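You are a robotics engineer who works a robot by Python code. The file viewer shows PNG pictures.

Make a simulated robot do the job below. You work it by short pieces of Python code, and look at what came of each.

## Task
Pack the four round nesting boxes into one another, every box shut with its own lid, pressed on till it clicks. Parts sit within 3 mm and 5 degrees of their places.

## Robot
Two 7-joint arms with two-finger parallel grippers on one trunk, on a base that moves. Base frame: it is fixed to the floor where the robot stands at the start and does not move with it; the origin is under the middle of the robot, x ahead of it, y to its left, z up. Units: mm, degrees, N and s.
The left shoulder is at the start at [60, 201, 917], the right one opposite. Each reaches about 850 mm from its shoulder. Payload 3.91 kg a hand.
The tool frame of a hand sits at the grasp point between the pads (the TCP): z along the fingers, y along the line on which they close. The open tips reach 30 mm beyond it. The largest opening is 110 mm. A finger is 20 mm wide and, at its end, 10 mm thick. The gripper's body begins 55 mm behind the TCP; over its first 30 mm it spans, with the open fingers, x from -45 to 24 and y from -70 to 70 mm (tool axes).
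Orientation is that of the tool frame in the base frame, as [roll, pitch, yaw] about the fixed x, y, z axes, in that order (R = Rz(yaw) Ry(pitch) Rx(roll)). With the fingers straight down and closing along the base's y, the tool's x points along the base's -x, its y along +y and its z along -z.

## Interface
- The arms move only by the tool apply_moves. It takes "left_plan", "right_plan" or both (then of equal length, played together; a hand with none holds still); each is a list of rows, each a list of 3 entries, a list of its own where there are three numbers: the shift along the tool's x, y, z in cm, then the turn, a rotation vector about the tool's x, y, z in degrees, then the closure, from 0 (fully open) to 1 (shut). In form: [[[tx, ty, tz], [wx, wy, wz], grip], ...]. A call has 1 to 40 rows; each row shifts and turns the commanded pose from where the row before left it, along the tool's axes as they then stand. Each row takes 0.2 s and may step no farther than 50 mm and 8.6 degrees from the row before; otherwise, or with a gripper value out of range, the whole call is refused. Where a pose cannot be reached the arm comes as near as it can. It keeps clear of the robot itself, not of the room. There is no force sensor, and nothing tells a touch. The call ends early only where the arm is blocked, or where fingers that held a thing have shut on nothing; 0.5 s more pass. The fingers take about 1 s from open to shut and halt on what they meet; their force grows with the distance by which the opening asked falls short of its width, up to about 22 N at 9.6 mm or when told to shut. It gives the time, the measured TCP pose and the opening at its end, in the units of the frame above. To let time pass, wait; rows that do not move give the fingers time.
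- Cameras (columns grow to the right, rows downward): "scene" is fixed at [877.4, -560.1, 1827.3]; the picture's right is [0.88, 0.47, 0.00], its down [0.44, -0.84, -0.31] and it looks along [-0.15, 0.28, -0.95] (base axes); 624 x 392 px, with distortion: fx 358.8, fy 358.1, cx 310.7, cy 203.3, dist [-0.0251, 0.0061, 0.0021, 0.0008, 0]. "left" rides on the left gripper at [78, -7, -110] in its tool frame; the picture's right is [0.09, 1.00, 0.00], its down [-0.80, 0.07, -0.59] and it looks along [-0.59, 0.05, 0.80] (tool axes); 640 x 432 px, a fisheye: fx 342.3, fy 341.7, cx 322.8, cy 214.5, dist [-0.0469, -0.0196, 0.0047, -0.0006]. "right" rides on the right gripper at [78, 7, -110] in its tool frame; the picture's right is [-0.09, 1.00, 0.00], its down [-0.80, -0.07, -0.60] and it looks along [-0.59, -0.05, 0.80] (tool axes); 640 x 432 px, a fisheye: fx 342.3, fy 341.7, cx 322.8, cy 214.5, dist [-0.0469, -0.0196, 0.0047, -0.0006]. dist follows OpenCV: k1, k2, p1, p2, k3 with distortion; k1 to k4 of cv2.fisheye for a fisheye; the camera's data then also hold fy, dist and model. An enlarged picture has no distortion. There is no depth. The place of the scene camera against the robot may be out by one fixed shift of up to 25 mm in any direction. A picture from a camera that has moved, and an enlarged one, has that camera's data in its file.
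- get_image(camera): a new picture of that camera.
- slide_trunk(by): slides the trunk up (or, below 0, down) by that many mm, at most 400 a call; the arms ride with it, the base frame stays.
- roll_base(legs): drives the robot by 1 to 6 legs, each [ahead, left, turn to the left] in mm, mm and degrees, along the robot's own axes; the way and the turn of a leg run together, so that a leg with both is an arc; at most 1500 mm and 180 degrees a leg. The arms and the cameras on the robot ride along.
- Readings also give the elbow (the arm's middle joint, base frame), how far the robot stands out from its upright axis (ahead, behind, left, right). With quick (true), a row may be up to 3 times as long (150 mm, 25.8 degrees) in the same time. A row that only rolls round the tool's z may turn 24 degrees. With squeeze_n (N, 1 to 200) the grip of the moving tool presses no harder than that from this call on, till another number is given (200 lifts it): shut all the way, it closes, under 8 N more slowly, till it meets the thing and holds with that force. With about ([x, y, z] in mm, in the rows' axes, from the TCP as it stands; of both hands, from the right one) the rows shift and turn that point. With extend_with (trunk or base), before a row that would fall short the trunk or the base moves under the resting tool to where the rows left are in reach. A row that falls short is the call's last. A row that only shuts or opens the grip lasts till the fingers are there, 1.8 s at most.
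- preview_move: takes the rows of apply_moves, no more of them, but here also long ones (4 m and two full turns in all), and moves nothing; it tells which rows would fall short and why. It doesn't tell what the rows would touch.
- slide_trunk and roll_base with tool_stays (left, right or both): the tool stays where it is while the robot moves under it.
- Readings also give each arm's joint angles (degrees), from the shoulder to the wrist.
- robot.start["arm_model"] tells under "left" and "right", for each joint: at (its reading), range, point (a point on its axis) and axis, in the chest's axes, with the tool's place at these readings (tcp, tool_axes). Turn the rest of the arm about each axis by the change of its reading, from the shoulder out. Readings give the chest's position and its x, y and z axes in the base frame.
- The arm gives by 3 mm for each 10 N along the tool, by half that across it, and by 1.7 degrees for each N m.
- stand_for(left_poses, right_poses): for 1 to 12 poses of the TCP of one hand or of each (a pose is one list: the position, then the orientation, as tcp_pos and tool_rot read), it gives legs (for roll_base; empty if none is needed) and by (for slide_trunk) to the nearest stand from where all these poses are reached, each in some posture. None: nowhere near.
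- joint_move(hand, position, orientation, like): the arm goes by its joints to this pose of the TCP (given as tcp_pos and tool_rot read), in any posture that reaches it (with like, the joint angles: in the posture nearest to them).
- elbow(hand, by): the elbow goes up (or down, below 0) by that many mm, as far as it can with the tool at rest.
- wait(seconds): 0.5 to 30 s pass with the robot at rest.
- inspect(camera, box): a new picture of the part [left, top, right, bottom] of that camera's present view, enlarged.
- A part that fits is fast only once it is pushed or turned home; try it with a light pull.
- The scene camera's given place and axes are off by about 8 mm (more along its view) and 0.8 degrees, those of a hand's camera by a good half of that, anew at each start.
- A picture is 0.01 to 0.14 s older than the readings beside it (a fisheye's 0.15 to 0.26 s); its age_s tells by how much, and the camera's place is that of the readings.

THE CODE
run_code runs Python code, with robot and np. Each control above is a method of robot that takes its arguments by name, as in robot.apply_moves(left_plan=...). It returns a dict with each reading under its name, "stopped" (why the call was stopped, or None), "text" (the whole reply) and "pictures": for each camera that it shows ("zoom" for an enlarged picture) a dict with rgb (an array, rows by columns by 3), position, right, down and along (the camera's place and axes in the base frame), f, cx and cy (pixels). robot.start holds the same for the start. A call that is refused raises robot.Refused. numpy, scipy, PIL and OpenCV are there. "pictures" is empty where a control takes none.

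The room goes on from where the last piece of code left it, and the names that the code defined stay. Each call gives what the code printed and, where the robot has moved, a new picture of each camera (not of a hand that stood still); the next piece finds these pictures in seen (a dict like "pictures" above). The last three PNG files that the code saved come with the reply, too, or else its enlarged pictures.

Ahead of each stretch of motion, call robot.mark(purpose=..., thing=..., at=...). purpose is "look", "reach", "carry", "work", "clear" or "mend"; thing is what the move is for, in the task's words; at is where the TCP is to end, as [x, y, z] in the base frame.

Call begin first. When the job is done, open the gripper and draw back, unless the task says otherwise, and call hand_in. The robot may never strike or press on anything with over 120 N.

Request:
begin()

```text
The code runs in /workdir/runs/start0.
t: 0.0
left_tcp_pos: [445.2, -30.6, 1087.8]
left_tool_rot: [-179.9, 0.1, -179.9]
left_grip_width: 110.0
left_joint angles: [-43.4, 37.3, -2.6, 51.4, -13.8, 104.3, 39.2]
left_elbow: [208.2, 161.7, 1217.0]
right_tcp_pos: [346.5, -280.7, 1149.5]
right_tool_rot: [179.8, -0.1, 180.0]
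right_grip_width: 109.9
right_joint angles: [6.4, -0.2, 21.3, 71.1, -21.0, 112.9, 7.3]
right_elbow: [60.1, -315.3, 1234.4]
trunk travel left (down, up): [-361.0, 229.0]
robot x, y, heading: [1.2, 0.1, 0.1]
stands out: [497.0, 287.0, 298.0, 386.0]
chest position: [1.1, -0.0, 916.2]
chest axes: [[1.0, 0.0, -0.0014], [0.0, 1.0, 0.0008], [0.0014, -0.0008, 1.0]]
at 0 s; pictures: scene, right, left
```

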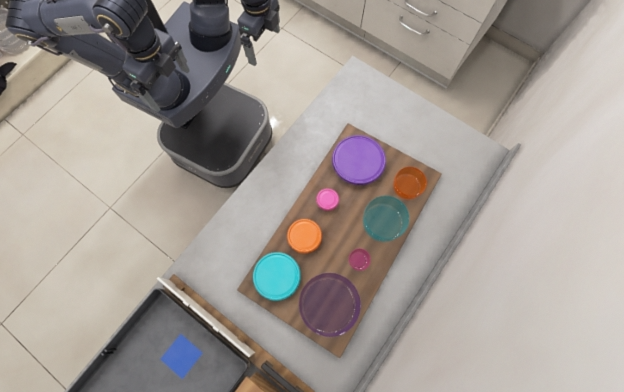

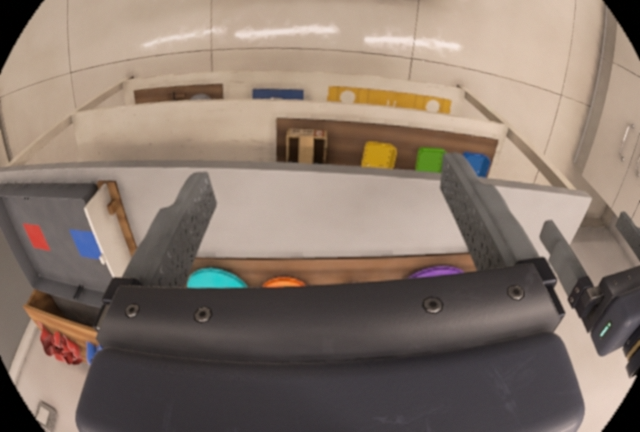

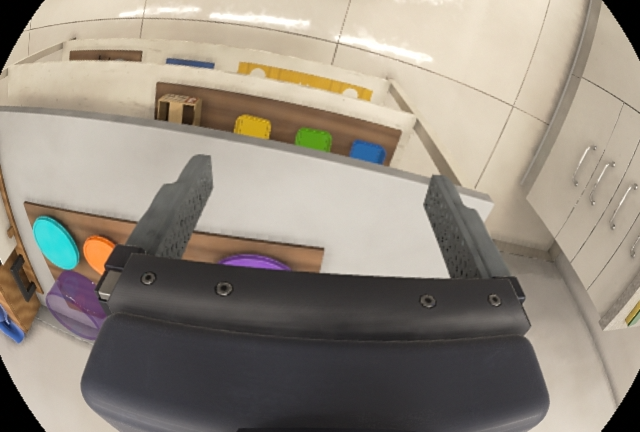

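```python
from PIL import Image
print(robot.start.keys())
for k,v in robot.start['pictures'].items():
    print(k,{a:(b if a!='rgb' else b.shape) for a,b in v.items()})
print(robot.start['arm_model'])
r=robot.inspect(camera='scene',box=[230,110,460,365])
print(r['text'])
z=r['pictures']['zoom']
print({a:(b if a!='rgb' else b.shape) for a,b in z.items()})
```

```text
dict_keys(['stopped', 'text', 't', 'left_tcp_pos', 'left_tool_rot', 'left_grip_width', 'left_joint angles', 'left_elbow', 'right_tcp_pos', 'right_tool_rot', 'right_grip_width', 'right_joint angles', 'right_elbow', 'trunk travel left (down, up)', 'robot x, y, heading', 'stands out', 'chest position', 'chest axes', 'pictures', 'arm_model'])
scene {'position': array([ 877.4, -560.1, 1827.3]), 'right': array([0.8837, 0.468 , 0.    ]), 'down': array([ 0.4445, -0.8395, -0.3125]), 'along': array([-0.1463,  0.2762, -0.9499]), 'f': 358.8, 'cx': 310.7, 'cy': 203.3, 'fy': 358.1, 'dist': array([-0.0251,  0.0061,  0.0021,  0.0008,  0.    ]), 'model': 'radial', 'age_s': 0.068, 'rgb': (392, 624, 3)}
right {'position': array([ 267.5, -275.3, 1259.5]), 'right': array([8.670e-02, 9.962e-01, 3.000e-04]), 'down': array([ 0.8019, -0.07  ,  0.5933]), 'along': array([ 0.5911, -0.0512, -0.8049]), 'f': 342.3, 'cx': 322.8, 'cy': 214.5, 'fy': 341.7, 'dist': array([-0.0469, -0.0196,  0.0047, -0.0006]), 'model': 'fisheye', 'age_s': 0.224, 'rgb': (432, 640, 3)}
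left {'position': array([ 366.7,  -37.8, 1200.7]), 'right': array([-0.0885,  0.9961,  0.0014]), 'down': array([0.8009, 0.0704, 0.5948]), 'along': array([ 0.5923,  0.0537, -0.804 ]), 'f': 342.3, 'cx': 322.8, 'cy': 214.5, 'fy': 341.7, 'dist': array([-0.0469, -0.0196,  0.0047, -0.0006]), 'model': 'fisheye', 'age_s': 0.189, 'rgb': (432, 640, 3)}
{'left': {'at': [-43.4, 37.33, -2.61, 51.45, -13.84, 104.27, 39.25], 'range': [[-129.0, 129.0], [-84.0, 118.0], [-147.0, 147.0], [2.0, 152.0], [-164.0, 164.0], [-115.0, 115.0], [-172.0, 172.0]], 'point': [[58.9, 146.8, -151.0], [58.7, 202.1, 0.1], [103.2, 190.2, 90.5], [207.1, 162.2, 301.2], [282.0, 101.1, 326.0], [441.1, -29.0, 378.8], [441.3, -29.0, 308.8]], 'axis': [[-0.0014, 0.3436, 0.9391], [0.6875, 0.6823, -0.2487], [-0.4392, 0.118, -0.8906], [0.6605, 0.7144, -0.2311], [-0.75, 0.6129, -0.2487], [0.6327, 0.7744, 0.0006], [-0.0021, 0.0009, 1.0]], 'slides': [False, False, False, False, False, False, False], 'tcp': [441.6, -29.2, 173.8], 'tool_axes': [[-1.0, 0.0, -0.0021], [0.0, 1.0, -0.0009], [0.0021, -0.0009, -1.0]]}, 'right': {'at': [6.35, -0.17, 21.27, 71.13, -21.0, 112.92, 7.31], 'range': [[-129.0, 129.0], [-84.0, 118.0], [-147.0, 147.0], [2.0, 152.0], [-164.0, 164.0], [-115.0, 115.0], [-172.0, 172.0]], 'point': [[58.9, -145.6, -150.8], [58.7, -200.7, 0.5], [58.2, -235.3, 95.8], [57.2, -316.2, 318.1], [148.3, -304.5, 357.2], [342.0, -279.6, 440.2], [342.1, -279.6, 370.2]], 'axis': [[0.0014, 0.3422, -0.9397], [0.1101, 0.9339, 0.3402], [-0.0044, -0.3418, 0.9398], [-0.2579, 0.9084, 0.3292], [0.9128, 0.1173, 0.3912], [-0.1272, 0.9919, -0.0007], [0.0019, -0.0004, -1.0]], 'slides': [False, False, False, False, False, False, False], 'tcp': [342.4, -279.7, 235.2], 'tool_axes': [[-1.0, 0.0001, -0.0019], [0.0001, 1.0, -0.0004], [0.0019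, -0.0004, -1.0]]}}
1.51 times; it has an f, cx and cy of its own
{'position': array([ 877.4, -560.1, 1827.3]), 'right': array([0.8837, 0.468 , 0.    ]), 'down': array([ 0.4445, -0.8395, -0.3125]), 'along': array([-0.1463,  0.2762, -0.9499]), 'f': 542.4, 'cx': 259.7, 'cy': 142.4, 'age_s': 0.068, 'rgb': (388, 624, 3)}
at 0 s; pictures: 002_zoom.png
```

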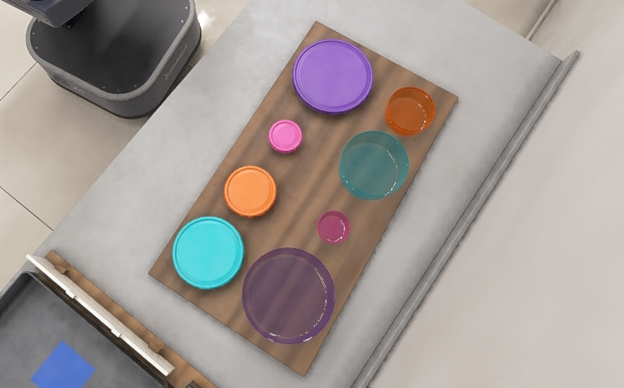

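```python
Z={}
def zoom(cam,box,name=None):
    r=robot.inspect(camera=cam,box=box)
    z=r['pictures']['zoom']
    if name: Z[name]=z
    return z
z1=zoom('scene',[325,130,429,198],'pl');
z2=zoom('scene',[245,215,349,305],'cl');
z3=zoom('scene',[280,268,384,340],'pb');
for z in (z1,z2,z3): print(z['f'],z['cx'],z['cy'],z['rgb'].shape)
```

```text
2033.7 -65.3 418.6 (388, 624, 3)
1543.7 371.1 -50.6 (388, 624, 3)
1926.8 197.4 -348.2 (388, 624, 3)
at 0 s; pictures: 003_zoom.png, 004_zoom.png, 005_zoom.png
```

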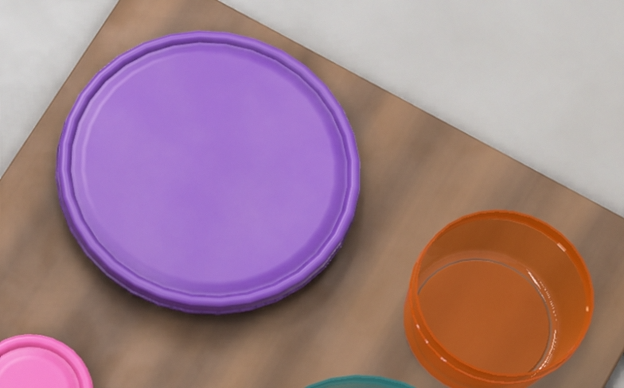

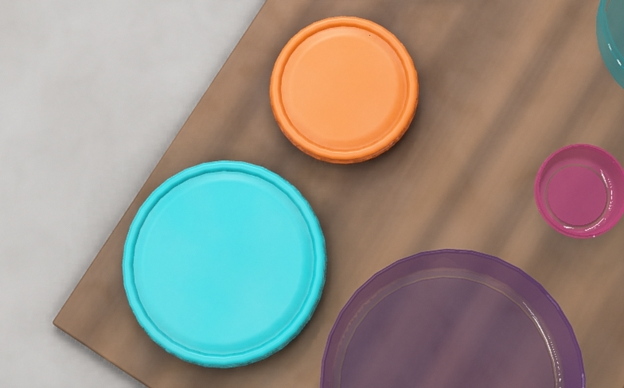

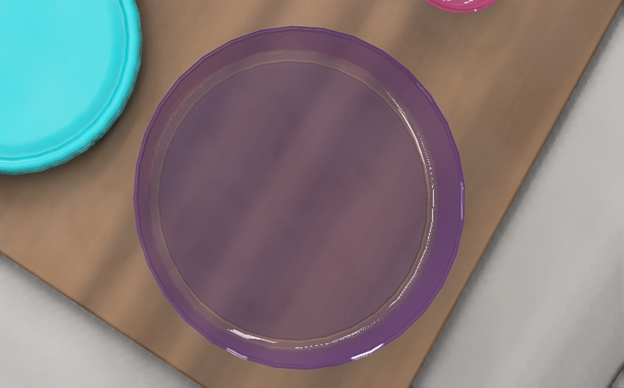

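```python
import cv2
def ray(p,u,v):
    f=p['f']; fy=p.get('fy',f)
    if 'dist' in p and p.get('model')=='fisheye':
        K=np.array([[f,0,p['cx']],[0,fy,p['cy']],[0,0,1.]])
        xy=cv2.fisheye.undistortPoints(np.array([[[u,v]]],float),K,np.array(p['dist'],float))[0,0]
    elif 'dist' in p:
        K=np.array([[f,0,p['cx']],[0,fy,p['cy']],[0,0,1.]])
        xy=cv2.undistortPoints(np.array([[[u,v]]],float),K,np.array(p['dist'],float))[0,0]
    else:
        xy=[(u-p['cx'])/f,(v-p['cy'])/fy]
    d=xy[0]*np.array(p['right'])+xy[1]*np.array(p['down'])+np.array(p['along'])
    return np.array(p['position'],float),d/np.linalg.norm(d)
def onz(p,u,v,z):
    o,d=ray(p,u,v); return o+d*(z-o[2])/d[2]
def proj(p,P):
    P=np.atleast_2d(np.array(P,float))-np.array(p['position'])
    X=np.stack([P@np.array(p['right']),P@np.array(p['down']),P@np.array(p['along'])],1)
    f=p['f']; fy=p.get('fy',f)
    x=X[:,0]/X[:,2]; y=X[:,1]/X[:,2]
    if 'dist' in p and p.get('model')=='fisheye':
        k=p['dist']; r=np.hypot(X[:,0],X[:,1]); th=np.arctan2(r,X[:,2])
        td=th*(1+k[0]*th**2+k[1]*th**4+k[2]*th**6+k[3]*th**8)
        x=X[:,0]/np.maximum(r,1e-9)*td; y=X[:,1]/np.maximum(r,1e-9)*td
    elif 'dist' in p:
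        k1,k2,p1,p2,k3=p['dist']; r2=x*x+y*y; a=1+k1*r2+k2*r2**2+k3*r2**3
        x,y=x*a+2*p1*x*y+p2*(r2+2*x*x), y*a+p1*(r2+2*y*y)+2*p2*x*y
    return np.stack([x*f+p['cx'],y*fy+p['cy']],1)
def tri(rays):
    A=np.zeros((3,3));b=np.zeros(3)
    for o,d in rays:
        M=np.eye(3)-np.outer(d,d);A+=M;b+=M@o
    P=np.linalg.solve(A,b)
    return P,[round(float(np.linalg.norm((np.eye(3)-np.outer(d,d))@(P-o))),1) for o,d in rays]
zl=zoom('left',[10,190,150,340],'L0')
zl2=zoom('left',[200,215,340,300],'L1')
zr=zoom('right',[170,230,330,310],'R0')
```

```text
at 0 s; pictures: 006_zoom.png, 007_zoom.png, 008_zoom.png
```

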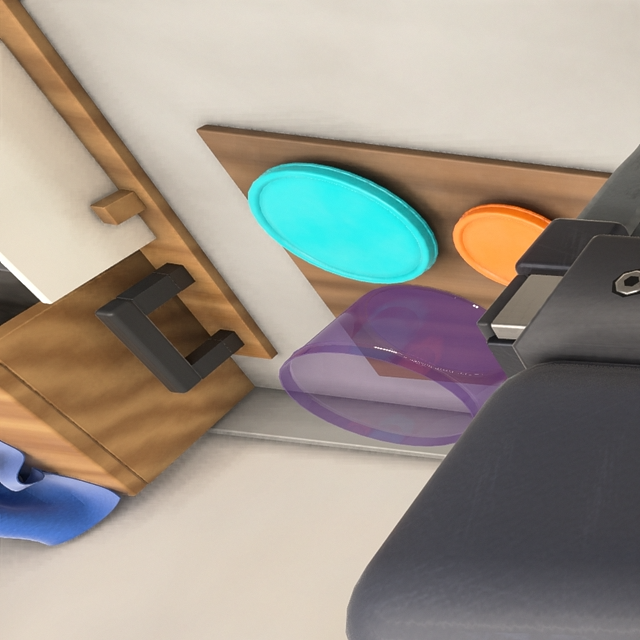

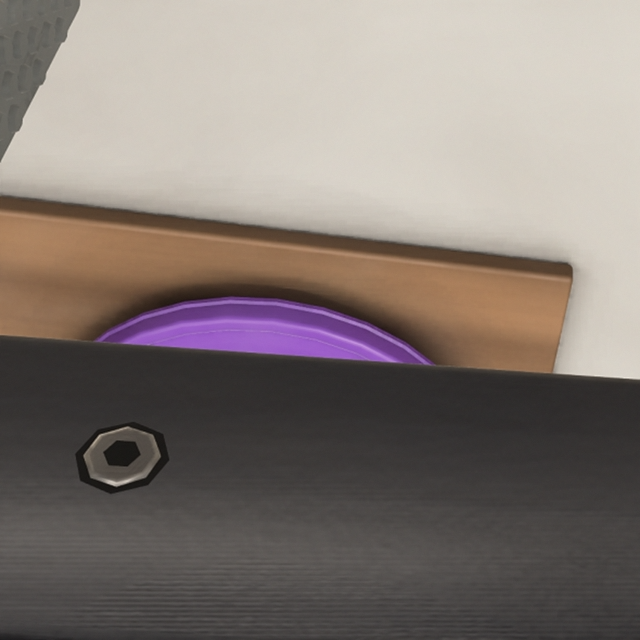

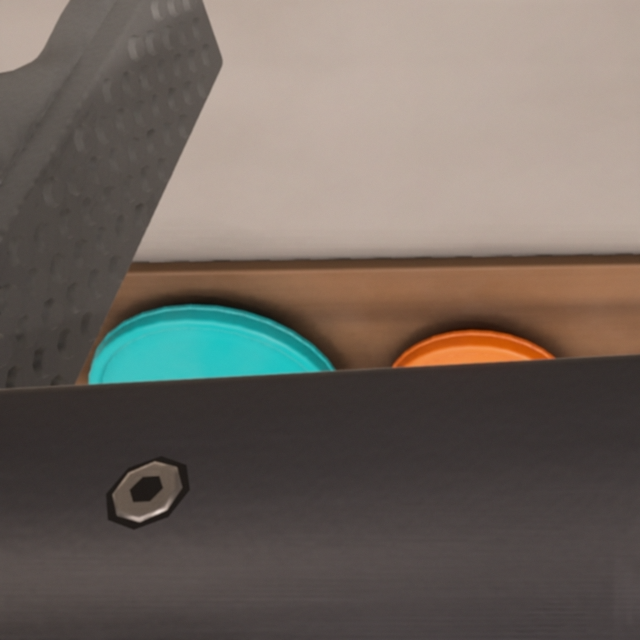

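```python
S=robot.start['pictures']['scene']
za=zoom('scene',[225,270,277,305],'c1')
zb=zoom('scene',[325,110,377,145],'c2')
print(za['f'],zb['f'])
print(tri([ray(Z['L0'],197,130),ray(Z['cl'],53,321)]))
zc=zoom('left',[15,195,65,235],'L2')
```

```text
3957.5 3938.3
(array([ 660.17328701, -583.99941286,  838.22878605]), [4.2, 4.2])
at 0 s; pictures: 009_zoom.png, 010_zoom.png, 011_zoom.png
```

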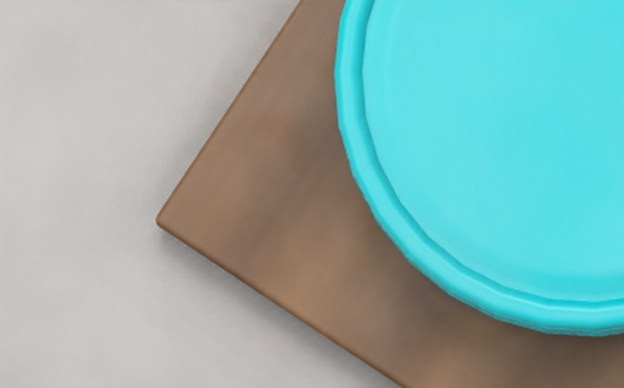

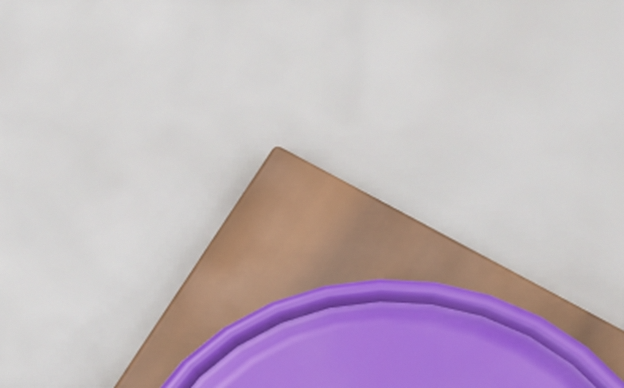

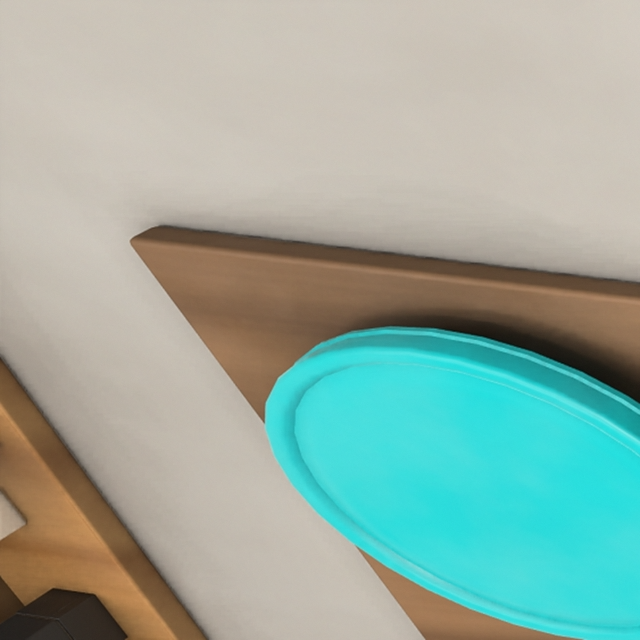

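```python
print(tri([ray(Z['L2'],131,241),ray(Z['c1'],156,221)]))
print(tri([ray(Z['L1'],572,278),ray(Z['c2'],277,146)]))
zb=838
for n,(u,v) in dict(a=(238,290),b=(348,123),c=(441,174),d=(339,357)).items(): print(n,onz(S,u,v,zb).round())
for n,(u,v) in dict(pl=(359,159),kl=(328,198),ol=(305,235),cl=(276,276),ob=(410,183),cb=(386,218),kb=(359,259),pb=(330,305)).items(): print(n,onz(S,u,v,zb+15).round())
for n,(u,v) in dict(t1=(353,57),t2=(165,274),t3=(510,150)).items(): print(n,onz(S,u,v,zb-10).round())
zoom('scene',[302,182,354,216],'kl');zoom('scene',[334,242,386,277],'kb');zoom('scene',[348,192,424,245],'cb')
```

```text
(array([ 660.61900085, -585.14969367,  837.68086456]), [4.2, 4.2])
(array([701.5072532 ,   2.9515918 , 843.45267667]), [10.3, 10.3])
a [ 667. -582.  838.]
b [704.  18. 838.]
c [1026.   -8.  838.]
d [ 982. -604.  838.]
pl [789. -86. 853.]
kl [ 764. -239.  853.]
ol [ 757. -366.  853.]
cl [ 741. -502.  853.]
ob [954. -86. 853.]
cb [ 936. -216.  853.]
kb [ 918. -356.  853.]
pb [ 903. -501.  853.]
t1 [604. 264. 828.]
t2 [ 464. -640.  828.]
t3 [1188.  175.  828.]
at 0 s; pictures: 012_zoom.png, 013_zoom.png, 014_zoom.png
```

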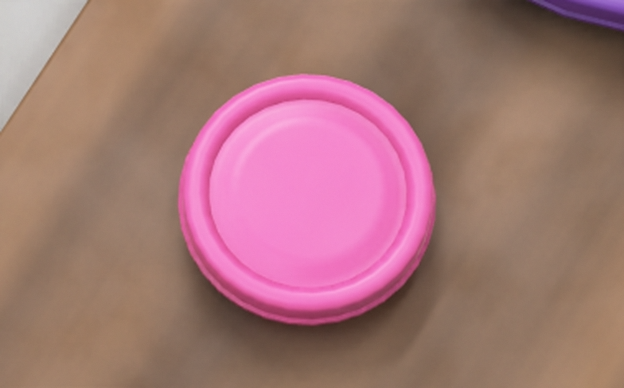

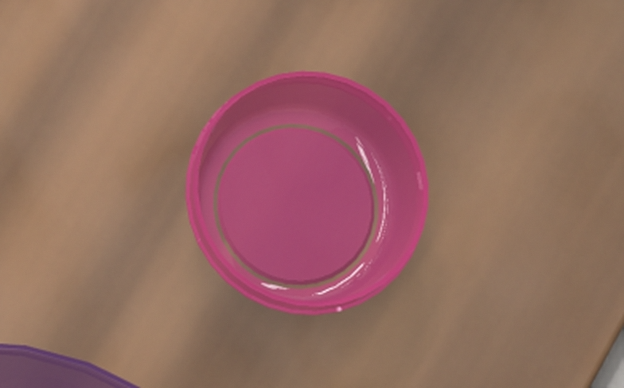

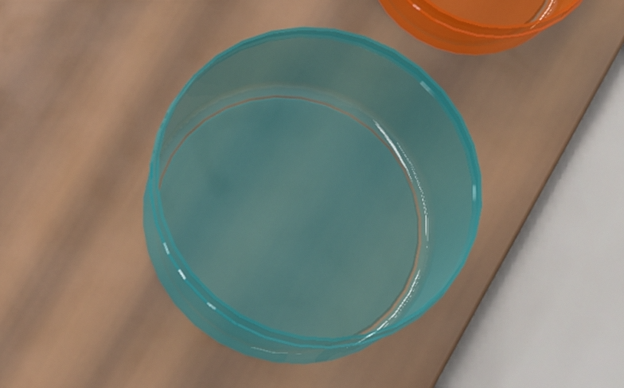

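```python
zoom('scene',[130,60,330,200],'base');zoom('scene',[40,240,340,392],'side');zoom('right',[0,40,260,260],'Rs')
```

```text
at 0 s; pictures: 015_zoom.png, 016_zoom.png, 017_zoom.png
```

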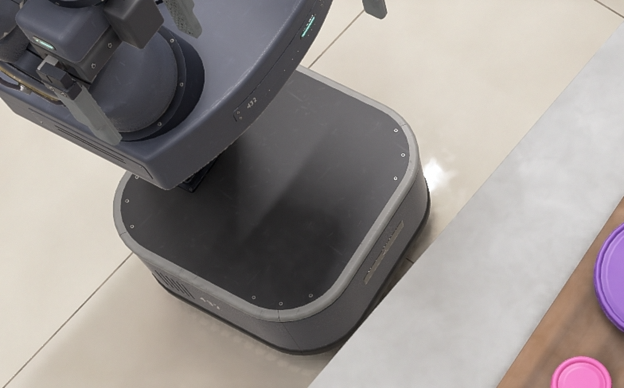

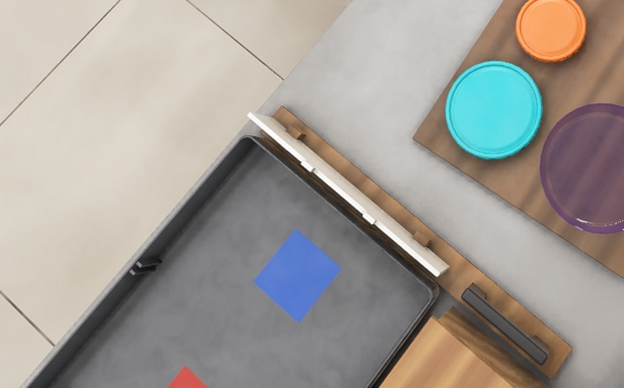

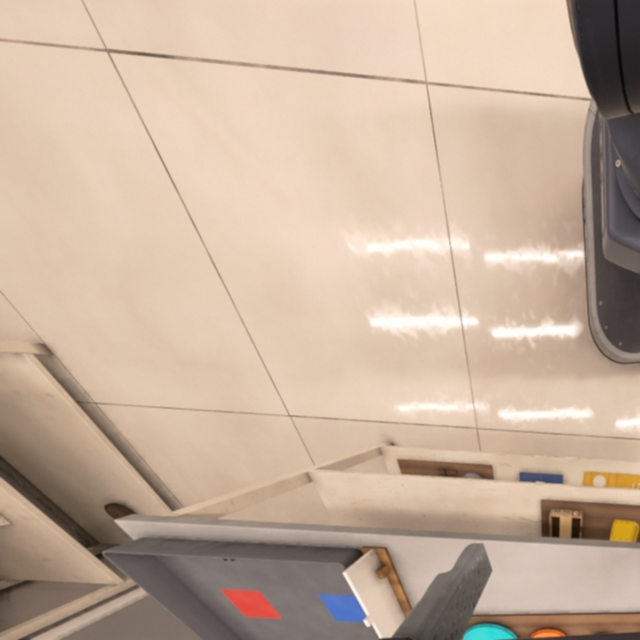

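```python
R0=robot.start['pictures']['right'];L0=robot.start['pictures']['left']
# base outline
for uv in [(430,205),(405,255),(345,340),(300,354),(160,285)]:
    print('base bumper z=40',onz(Z['base'],*uv,40).round())
for uv in [(419,160),(330,308),(280,321),(120,235),(395,115)]:
    print('base top z=260',onz(Z['base'],*uv,260).round())
# cart
print(tri([ray(R0,378,157),ray(L0,252,127)]),'yellow box')
print(tri([ray(R0,348,95),ray(L0,257,73)]),'low shelf dot')
print(tri([ray(R0,277,118),ray(L0,157,82)]),'board corner on mid shelf')
print(tri([ray(R0,460,86),ray(L0,390,80)]),'foot left')
print(tri([ray(R0,590,196),ray(L0,493,203)]),'table corner')
print(onz(R0,460,86,0),onz(R0,131,77,0))
zoom('right',[40,50,240,190],'Rc');zoom('left',[0,20,160,130],'Lc');zoom('right',[420,60,620,230],'Rc2')
```

```text
base bumper z=40 [216. 226.  40.]
base bumper z=40 [228. 104.  40.]
base bumper z=40 [ 217. -111.   40.]
base bumper z=40 [ 155. -177.   40.]
base bumper z=40 [-171. -183.   40.]
base top z=260 [234. 200. 260.]
base top z=260 [ 244. -127.  260.]
base top z=260 [ 181. -188.  260.]
base top z=260 [-161. -182.  260.]
base top z=260 [146. 262. 260.]
(array([ 658.5968732 , -169.95253074,  497.38145853]), [1.7, 1.7]) yellow box
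(array([ 606.59228104, -220.43657296,  138.30376593]), [7.3, 7.3]) low shelf dot
(array([ 552.00127121, -414.6564882 ,  459.71221234]), [3.7, 3.7]) board corner on mid shelf
(array([613.00672178, 225.674556  ,  29.08469127]), [11.3, 11.3]) foot left
(array([584.36622744, 224.80888571, 839.1308498 ]), [6.4, 6.4]) table corner
[609.64042084 239.88084216   0.        ] [  414.59686798 -1087.90541945     0.        ]
at 0 s; pictures: 018_zoom.png, 019_zoom.png, 020_zoom.png
```

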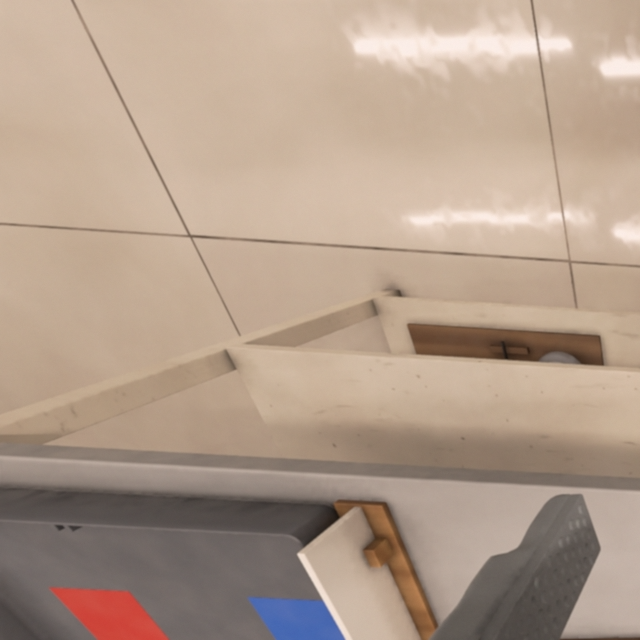

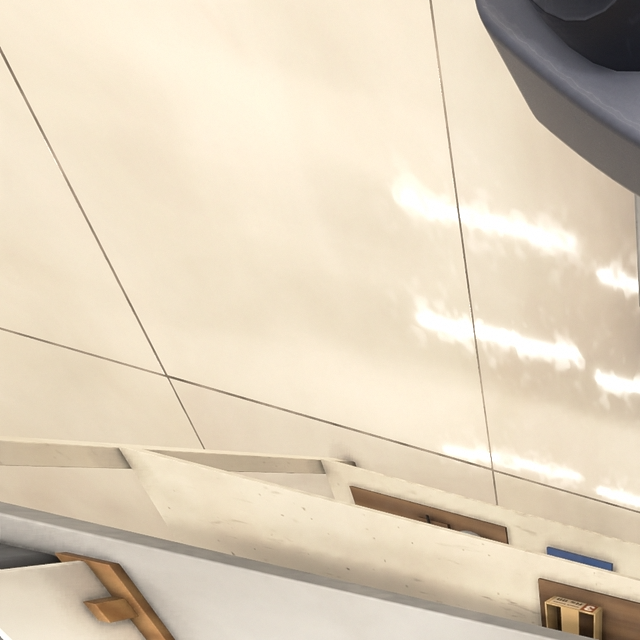

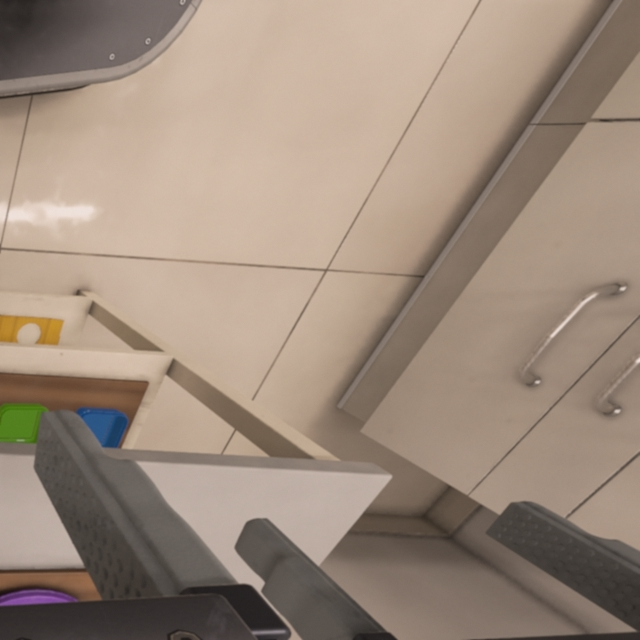

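```python
from scipy.optimize import least_squares
from scipy.ndimage import map_coordinates, gaussian_filter
def circ(c,r,z,a): return np.stack([c[0]+r*np.cos(a),c[1]+r*np.sin(a),np.full_like(a,z)],1)
def samp(img,uv):
    return np.stack([map_coordinates(img[...,k],[uv[:,1],uv[:,0]],order=1,mode='nearest') for k in range(img.shape[2])],1)
def edgepts(p,c,r,z,w=4,angs=None,chroma=True,minE=0,step=0.05,sig=1.0):
    img=p['rgb'].astype(float)
    if chroma: img=255*img/(img.sum(2,keepdims=True)+20)
    img=gaussian_filter(img,(sig,sig,0))
    if angs is None: angs=np.arange(0,360,3.)
    out=[];H,W=img.shape[:2]
    for a in np.radians(angs):
        rs=np.arange(r-w,r+w,step)
        P=np.stack([c[0]+rs*np.cos(a),c[1]+rs*np.sin(a),np.full_like(rs,z)],1)
        uv=proj(p,P)
        if uv.min()<2 or uv[:,0].max()>W-3 or uv[:,1].max()>H-3: continue
        s=samp(img,uv); g=np.linalg.norm(np.gradient(s,axis=0),axis=1)
        g=gaussian_filter(g,2)
        i=g.argmax()
        if 2<i<len(rs)-3: out.append([*P[i],*uv[i],g[i]/step,a])
    return np.array(out)
def fitc(xy,c,r,fs=0.3):
    s=least_squares(lambda q:np.hypot(xy[:,0]-q[0],xy[:,1]-q[1])-q[2],[c[0],c[1],r],loss='cauchy',f_scale=fs)
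    return s.x,np.median(np.abs(s.fun))
def c3(p,uvs,z):
    xy=np.array([onz(p,u,v,z)[:2] for u,v in uvs]); c=xy.mean(0)
    s=least_squares(lambda q:np.hypot(xy[:,0]-q[0],xy[:,1]-q[1])-q[2],[c[0],c[1],40])
    return s.x
def auto(p,uvs,z,w=2,**k):
    q=c3(p,uvs,z); e=edgepts(p,q[:2],q[2],z,w,**k); q,m=fitc(e[:,:2],q[:2],q[2]); return q.round(1),round(m,2),len(e)
zt=852
print('pl',auto(Z['pl'],[(57,165),(205,31),(361,170),(210,308)],zt))
print('cl',auto(Z['cl'],[(122,265),(228,160),(326,262),(222,365)],zt))
print('ol',auto(Z['cl'],[(269,90),(346,16),(418,88),(342,160)],zt))
print('kl',auto(Z['kl'],[(179,195),(307,73),(435,195),(307,315)],zt))
print('pb top',auto(Z['pb'],[(134,195),(297,26),(465,198),(300,369)],925))
print('pb bot',c3(Z['pb'],[(159,200),(295,61),(429,200),(295,341)],842))
print('cb top',auto(Z['cb'],[(151,180),(312,27),(481,190),(318,348)],908))
print('cb bot',c3(Z['cb'],[(162,180),(285,96),(419,230),(360,332)],842))
print('ob top',auto(Z['pl'],[(410,290),(497,210),(594,300),(505,384)],890))
print('ob bot',c3(Z['pl'],[(420,290),(480,258),(552,325),(530,373)],842))
print('kb top',auto(Z['kb'],[(187,190),(306,71),(429,192),(308,312)],872))
print('kb bot',c3(Z['kb'],[(215,205),(295,125),(377,205),(297,286)],842))
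for uv in [(10,168),(150,169),(300,170),(430,178),(590,196)]: print(onz(R0,*uv,832).round())
for uv in [(10,112),(150,133),(300,162),(420,187),(493,203)]: print(onz(L0,*uv,832).round())
```

```text
pl (array([789.2, -85.2,  79.9]), np.float64(0.29), 98)
cl (array([ 742.2, -500.5,   63.9]), np.float64(0.14), 119)
ol (array([ 755.4, -367.8,   48.5]), np.float64(0.14), 83)
kl (array([ 764.1, -242.5,   32.5]), np.float64(0.2), 101)
pb top (array([ 899.2, -503.5,   74.7]), np.float64(0.1), 119)
pb bot [ 900.14917306 -501.54917425   66.41194217]
cb top (array([ 932.5, -232.2,   60.5]), np.float64(0.58), 115)
cb bot [ 933.00468543 -227.32840882   50.86383561]
ob top (array([951. , -99. ,  45.6]), np.float64(0.37), 104)
ob bot [951.81349867 -94.03353695  35.76763104]
kb top (array([ 919.1, -360.5,   29.3]), np.float64(0.24), 120)
kb bot [ 919.41327995 -358.47720119   20.06411608]
[ 398. -966.  832.]
[ 469. -565.  832.]
[ 500. -328.  832.]
[ 528. -137.  832.]
[582. 232. 832.]
[ 471. -554.  832.]
[ 529. -244.  832.]
[562. -48. 832.]
[583. 109. 832.]
[596. 230. 832.]
at 0 s; pictures: none, as the robot has not moved
```

```python
zoom('right',[520,190,640,330],'f1');zoom('left',[100,140,240,280],'f2');zoom('left',[400,160,540,300],'f3')
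```

```text
at 0 s; pictures: 021_zoom.png, 022_zoom.png, 023_zoom.png
```

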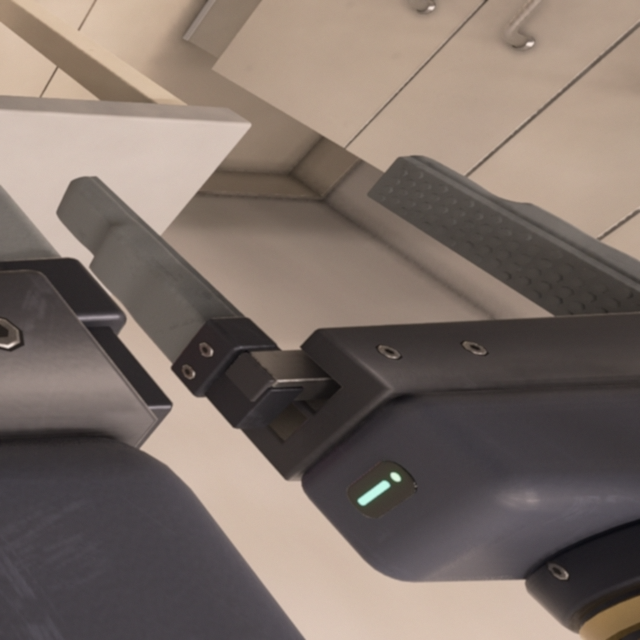

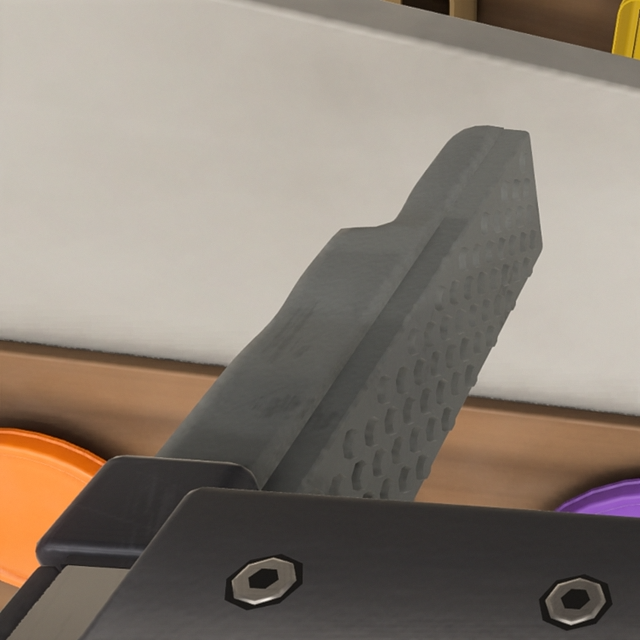

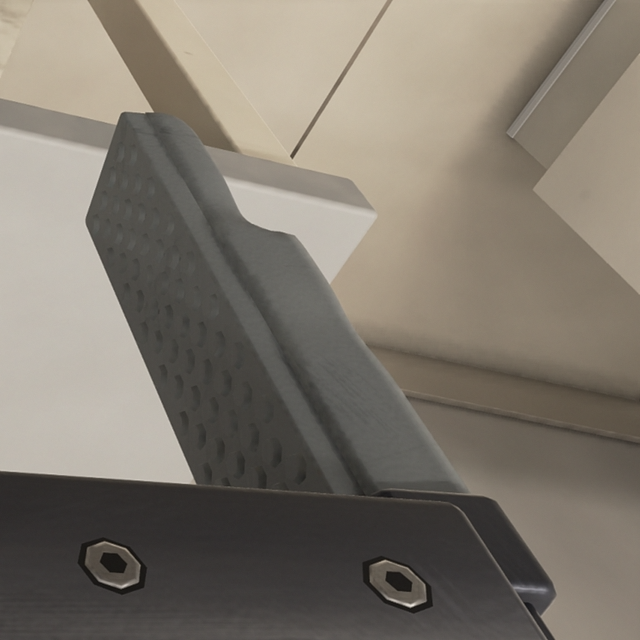

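```python
zoom('scene',[110,40,214,120],'f4');zoom('scene',[220,10,300,75],'f5');zoom('left',[60,235,95,270],'f6')
```

```text
at 0 s; pictures: 024_zoom.png, 025_zoom.png, 026_zoom.png
```

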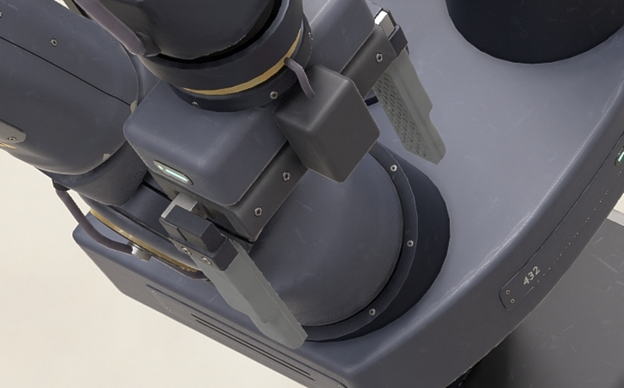

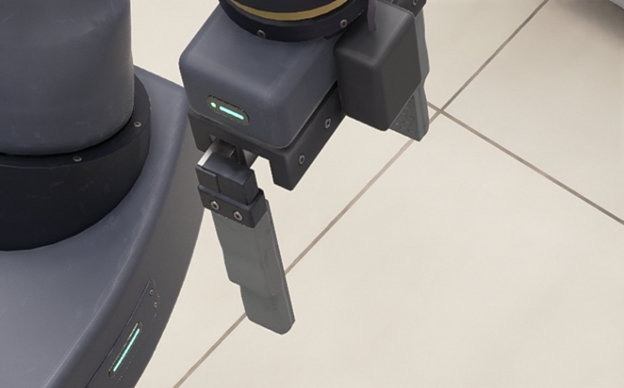

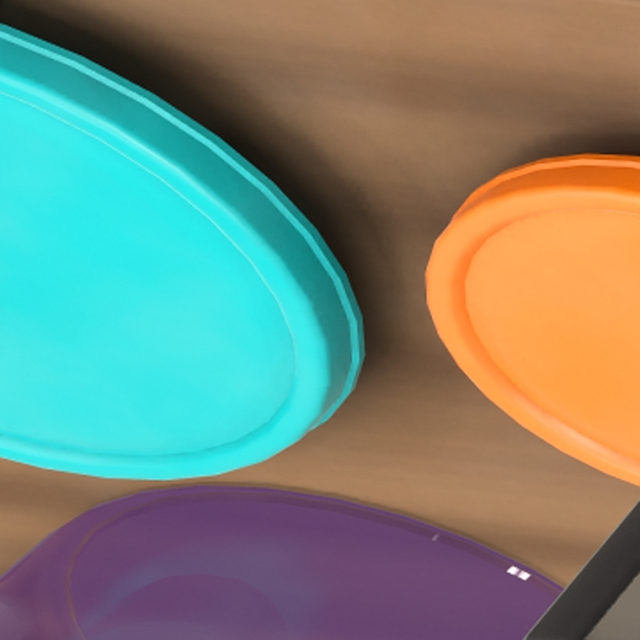

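```python
from scipy.spatial.transform import Rotation as Rot
H=np.radians(-8.8); F=np.array([np.cos(H),np.sin(H),0]); Lv=np.array([-np.sin(H),np.cos(H),0])
for a,b in [((243,343),(140,447)),((398,291),(353,462)),((409,324),(350,485)),((335,502),(55,553))]:
    P,e=tri([ray(Z['Rc'],*a),ray(Z['Lc'],*b)]); print(P.round(),e,'f',(P@F).round(),'l',(P@Lv).round())
for z in (0,30,100): 
    print(z,onz(Z['Rc'],398,291,z)@F,onz(Z['Lc'],353,462,z)@F,onz(Z['Rc2'],80,290,z)@F)
for z in (30,200,260,300): print('base front',z,onz(Z['Rc2'],10,96,z).round(),onz(Z['Rs'],638,364,z).round(),onz(Z['Rs'],583,200,z).round())
print('sign top',tri([ray(Z['Rc'],299,554),ray(Z['side'],248,114)]))
def Rm(rpy): return Rot.from_euler('xyz',rpy,degrees=True).as_matrix()
T=np.array(robot.start['left_tcp_pos']);R=Rm(robot.start['left_tool_rot'])
def intool(p,u,v,ax,val):
    o,d=ray(p,u,v);o=R.T@(o-T);d=R.T@d
    return (o+d*(val-o[ax])/d[ax]).round(1)
for n,pts in (('f2',[(528,131),(503,128),(472,127),(452,137),(395,222),(341,229)]),('f3',[(122,113),(147,113),(178,117),(195,130),(247,222),(297,235)])):
    print([intool(Z[n],*uv,0,10) for uv in pts])
print(intool(Z['f2'],542,245,0,-10),intool(Z['f3'],86,222,0,-10))
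```

```text
[  410. -1062.   429.] [0.4, 0.4] f 567.0 l -987.0
[  414. -1074.     9.] [1.4, 1.4] f 573.0 l -998.0
[  458. -1008.   123.] [1.1, 1.1] f 607.0 l -926.0
[ 482. -699.  822.] [0.2, 0.2] f 583.0 l -617.0
0 573.9564921749009 576.4454779583973 563.0251893606558
30 567.585192466867 571.2415319468105 556.9142620896425
100 552.7188264814548 559.0989912531079 542.6554317906114
base front 30 [235.  28.  30.] [241. -60.  30.] [-132. -228.   30.]
base front 200 [239. -14. 200.] [245. -90. 200.] [ -77. -234.  200.]
base front 260 [241. -29. 260.] [ 246. -100.  260.] [ -58. -237.  260.]
base front 300 [242. -38. 300.] [ 247. -107.  300.] [ -44. -238.  300.]
sign top (array([ 481.5218348 , -655.72861537,  913.53133472]), [7.3, 7.3])
[array([ 10. , -50.8,  18.6]), array([ 10. , -54. ,  18.9]), array([ 10. , -57.7,  18.5]), array([ 10. , -59.2,  15.4]), array([ 10. , -58.7,  -5. ]), array([ 10. , -63.6,  -7.2])]
[array([10. , 48.7, 15.8]), array([10. , 52.1, 16.3]), array([10. , 56.1, 15.9]), array([10. , 57.3, 12.8]), array([10. , 56.4, -7.6]), array([10. , 61.4, -9.5])]
[-10.  -52.5  23.3] [-10.   50.6  20.3]
at 0 s; pictures: none, as the robot has not moved
```

```python
AM=robot.start['arm_model']
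def fk(h,q):
    m=AM[h]; Rr=np.eye(3); t=np.zeros(3); pts=[]
    for i in range(7):
        a=np.array(m['axis'][i]);a/=np.linalg.norm(a);p=np.array(m['point'][i])
        pts.append(Rr@p+t)
        Ri=Rot.from_rotvec(a*np.radians(q[i]-m['at'][i])).as_matrix()
        t=t+Rr@(p-Ri@p); Rr=Rr@Ri
    return Rr@np.array(m['tcp'])+t, Rr@np.array(m['tool_axes']).T,pts
def ik(h,P,Rt,chest,Rc,q0=None):
    m=AM[h];lo,hi=np.array(m['range']).T
    Pc=Rc.T@(np.array(P)-chest);Rtc=Rc.T@Rt
    q0=np.array(m['at'] if q0 is None else q0)
    def f(q):
        p,r,_=fk(h,q); return np.r_[p-Pc,200*Rot.from_matrix(r.T@Rtc).as_rotvec(),0.01*(q-q0)]
    s=least_squares(f,np.clip(q0,lo+.1,hi-.1),bounds=(lo,hi)); return s.x.round(0),round(np.linalg.norm(s.fun[:6]),1)
def down(yaw): return Rm([180,0,180+yaw])
def fl(f,l,z): return F*f+Lv*l+np.array([0,0,z])
Rc=Rm([0,0,-8.8]);chest=fl(295,-315,1090)
for h,f_,l_,z in [('left',785,-140,872),('left',955,-229,890),('left',947,35,900),('left',947,35,1000),('left',890,-98,900),('left',898,-373,900),('left',958,-278,925),('left',958,-278,1000),('left',802,-300,872),('left',785,130,872),('right',958,-468,925),('right',802,-495,872),('right',785,-90,872),('right',958,-373,925),('left',958,-373,925)]:
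    print(h,f_,l_,z,ik(h,fl(f_,l_,z),down(-8.8),chest,Rc))
```

```text
left 785 -140 872 (array([ -8.,  47.,  -8.,  97., -23.,  40.,  21.]), np.float64(0.0))
left 955 -229 890 (array([-12.,  75.,  -4.,  39., -17.,  71.,  17.]), np.float64(0.0))
left 947 35 900 (array([ 11.,  65.,  -4.,  40., -17.,  72.,  -8.]), np.float64(0.0))
left 947 35 1000 (array([  8.,  59.,  -5.,  34., -16.,  84.,  -9.]), np.float64(0.0))
left 890 -98 900 (array([ -2.,  55.,  -5.,  69., -19.,  57.,   9.]), np.float64(0.0))
left 898 -373 900 (array([-26.,  76.,  -4.,  44., -16.,  69.,  32.]), np.float64(0.0))
left 958 -278 925 (array([-17.,  77.,  -4.,  30., -16.,  79.,  20.]), np.float64(0.0))
left 958 -278 1000 (array([-19.,  74.,  -4.,  23., -16.,  89.,  19.]), np.float64(0.0))
left 802 -300 872 (array([-25.,  60.,  -6.,  83., -19.,  46.,  36.]), np.float64(0.0))
left 785 130 872 (array([ 24.,  44.,  -6.,  81., -18.,  48., -17.]), np.float64(0.0))
right 958 -468 925 (array([ -1.,  69.,  12.,  42., -33.,  75.,  16.]), np.float64(0.0))
right 802 -495 872 (array([  5.,  49.,  10.,  93., -40.,  47.,  31.]), np.float64(0.0))
right 785 -90 872 (array([-38.,  85.,  12.,  42., -29.,  69.,  55.]), np.float64(0.0))
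right 958 -373 925 (array([-10.,  75.,  12.,  34., -32.,  79.,  22.]), np.float64(0.0))
left 958 -373 925 (array([-23.,  94.,  -4.,   2., -15.,  91.,  24.]), np.float64(6.4))
at 0 s; pictures: none, as the robot has not moved
```

```python
robot.mark(purpose='reach',thing='nesting boxes and lids',at=[678,-455,1263])
r=robot.slide_trunk(by=175); print(r['text'])
r=robot.roll_base(legs=[[0,0,-8.8],[294,-315,0]]); print(r['text'])
```

```text
t: 2.6
left_tcp_pos: [445.0, -31.1, 1263.4]
left_tool_rot: [180.0, 0.0, -179.9]
left_grip_width: 110.0
left_joint angles: [-43.4, 37.4, -2.7, 51.4, -13.8, 104.3, 39.2]
left_elbow: [210.3, 159.2, 1391.9]
right_tcp_pos: [345.3, -282.0, 1324.2]
right_tool_rot: [179.8, -0.1, 180.0]
right_grip_width: 109.9
right_joint angles: [5.0, -0.2, 19.8, 71.3, -20.9, 112.8, 7.3]
right_elbow: [59.6, -315.6, 1408.2]
trunk travel left (down, up): [-536.0, 54.0]
robot x, y, heading: [1.2, 0.1, 0.1]
stands out: [498.0, 287.0, 298.0, 386.0]
chest position: [1.5, -0.9, 1091.6]
chest axes: [[1.0, 0.0, -0.0015], [0.0, 1.0, 0.0009], [0.0015, -0.0009, 1.0]]
t: 10.2
left_tcp_pos: [660.4, -426.0, 1263.4]
left_tool_rot: [179.9, -0.2, 171.2]
left_grip_width: 110.0
left_joint angles: [-43.5, 37.4, -2.7, 51.4, -13.8, 104.4, 39.2]
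left_elbow: [456.9, -201.5, 1394.7]
right_tcp_pos: [524.4, -658.9, 1325.0]
right_tool_rot: [179.8, -0.1, 171.3]
right_grip_width: 109.9
right_joint angles: [5.0, -0.1, 19.8, 71.1, -21.0, 113.0, 7.3]
right_elbow: [233.8, -647.9, 1409.7]
trunk travel left (down, up): [-536.0, 54.0]
robot x, y, heading: [224.7, -326.6, -8.8]
stands out: [498.0, 287.0, 298.0, 386.0]
chest position: [226.4, -328.2, 1091.1]
chest axes: [[0.9882, -0.1534, -0.0015], [0.1534, 0.9882, 0.0008], [0.0013, -0.001, 1.0]]
stopped in leg 2: the robot was blocked (the scanner: something stands in the base's way); the commanded pose is now the measured one
at 10 s; pictures: scene, right, left
```

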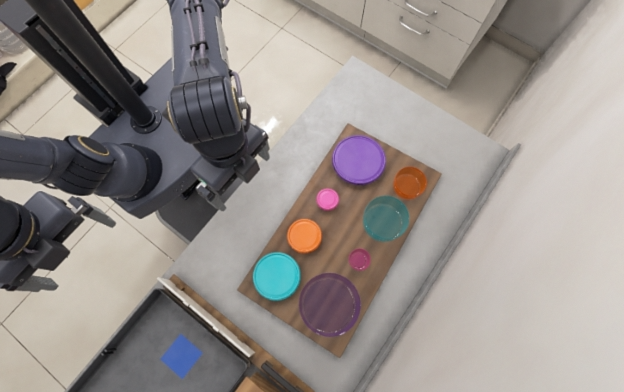

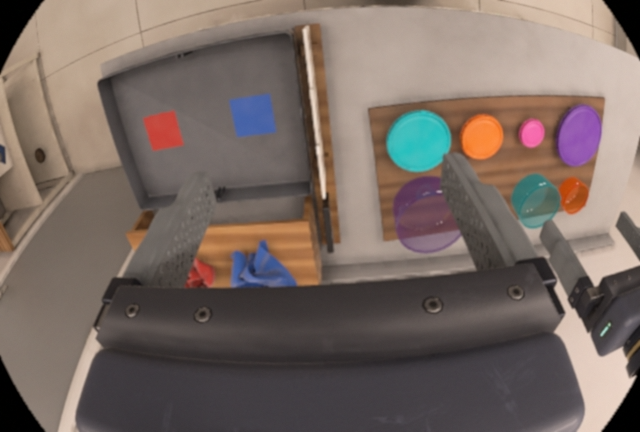

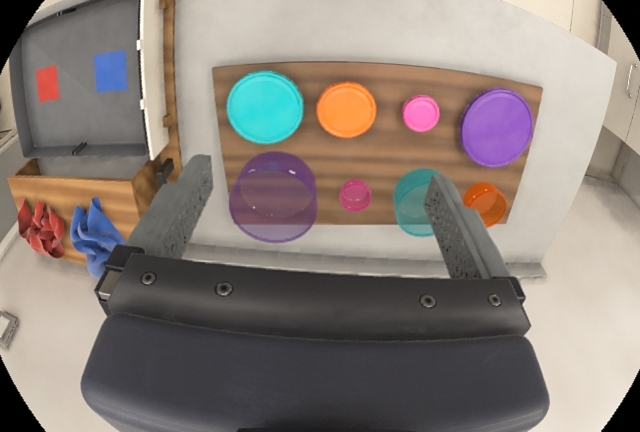

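```python
ST=r
def pose(h,st=None):
    st=st or ST
    return np.array(st[h+'_tcp_pos'],float),Rm(st[h+'_tool_rot'])
def tag(p,cam,st=None):
    p=dict(p);p['cam']=cam
    if cam!='scene': p['T'],p['R']=pose(cam,st)
    else: p['T'],p['R']=np.zeros(3),np.eye(3)
    return p
for n in list(Z):
    cam='scene' if abs(Z[n]['position'][2]-1827.3)<1 else ('left' if abs(Z[n]['position'][2]-1200.7)<3 else 'right')
    Z[n]=tag(Z[n],cam,robot.start)
CAL={'scene':np.zeros(6),'left':np.zeros(6),'right':np.zeros(6)}
def cor(p,cal=None):
    c=(cal or CAL)[p['cam']];q=dict(p)
    Rw=Rot.from_rotvec(p['R']@np.radians(c[3:])).as_matrix()
    q['position']=np.array(p['position'])+p['R']@c[:3]
    for k in('right','down','along'): q[k]=Rw@np.array(p[k])
    return q
def zoom(cam,box,name=None):
    z=tag(robot.inspect(camera=cam,box=[int(round(b)) for b in box])['pictures']['zoom'],cam)
    if name: Z[name]=z
    return z
def zc(cam,u,v,s,name=None):
    W,Hh=(624,392) if cam=='scene' else (640,432)
    return zoom(cam,[max(u-s,0),max(v-s,0),min(u+s,W),min(v+s,Hh)],name)
def sheet(names,fn,cols=2,size=None):
    ims=[Z[n]['rgb'] if isinstance(n,str) else n for n in names]
    h=max(i.shape[0] for i in ims);w=max(i.shape[1] for i in ims);rows=-(-len(ims)//cols)
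    o=np.zeros((rows*h,cols*w,3),np.uint8)
    for k,i in enumerate(ims): o[k//cols*h:k//cols*h+i.shape[0],k%cols*w:k%cols*w+i.shape[1]]=i
    Image.fromarray(o).save(fn)
zc('left',213,67,30,'A_a');zc('left',542,87,30,'A_b');zc('left',508,224,30,'A_c');zc('left',233,223,30,'A_d')
zc('right',369,108,30,'B_a');zc('right',604,98,30,'B_b');zc('right',582,222,30,'B_c');zc('right',384,241,30,'B_d')
zc('scene',441,174,25,'c3');zc('scene',339,357,25,'c4')
sheet(['A_a','A_b','A_c','A_d'],'a.png');sheet(['B_a','B_b','B_c','B_d'],'b.png');sheet(['c3','c4'],'c.png')
```

```text
at 10 s; pictures: a.png, b.png, c.png
```

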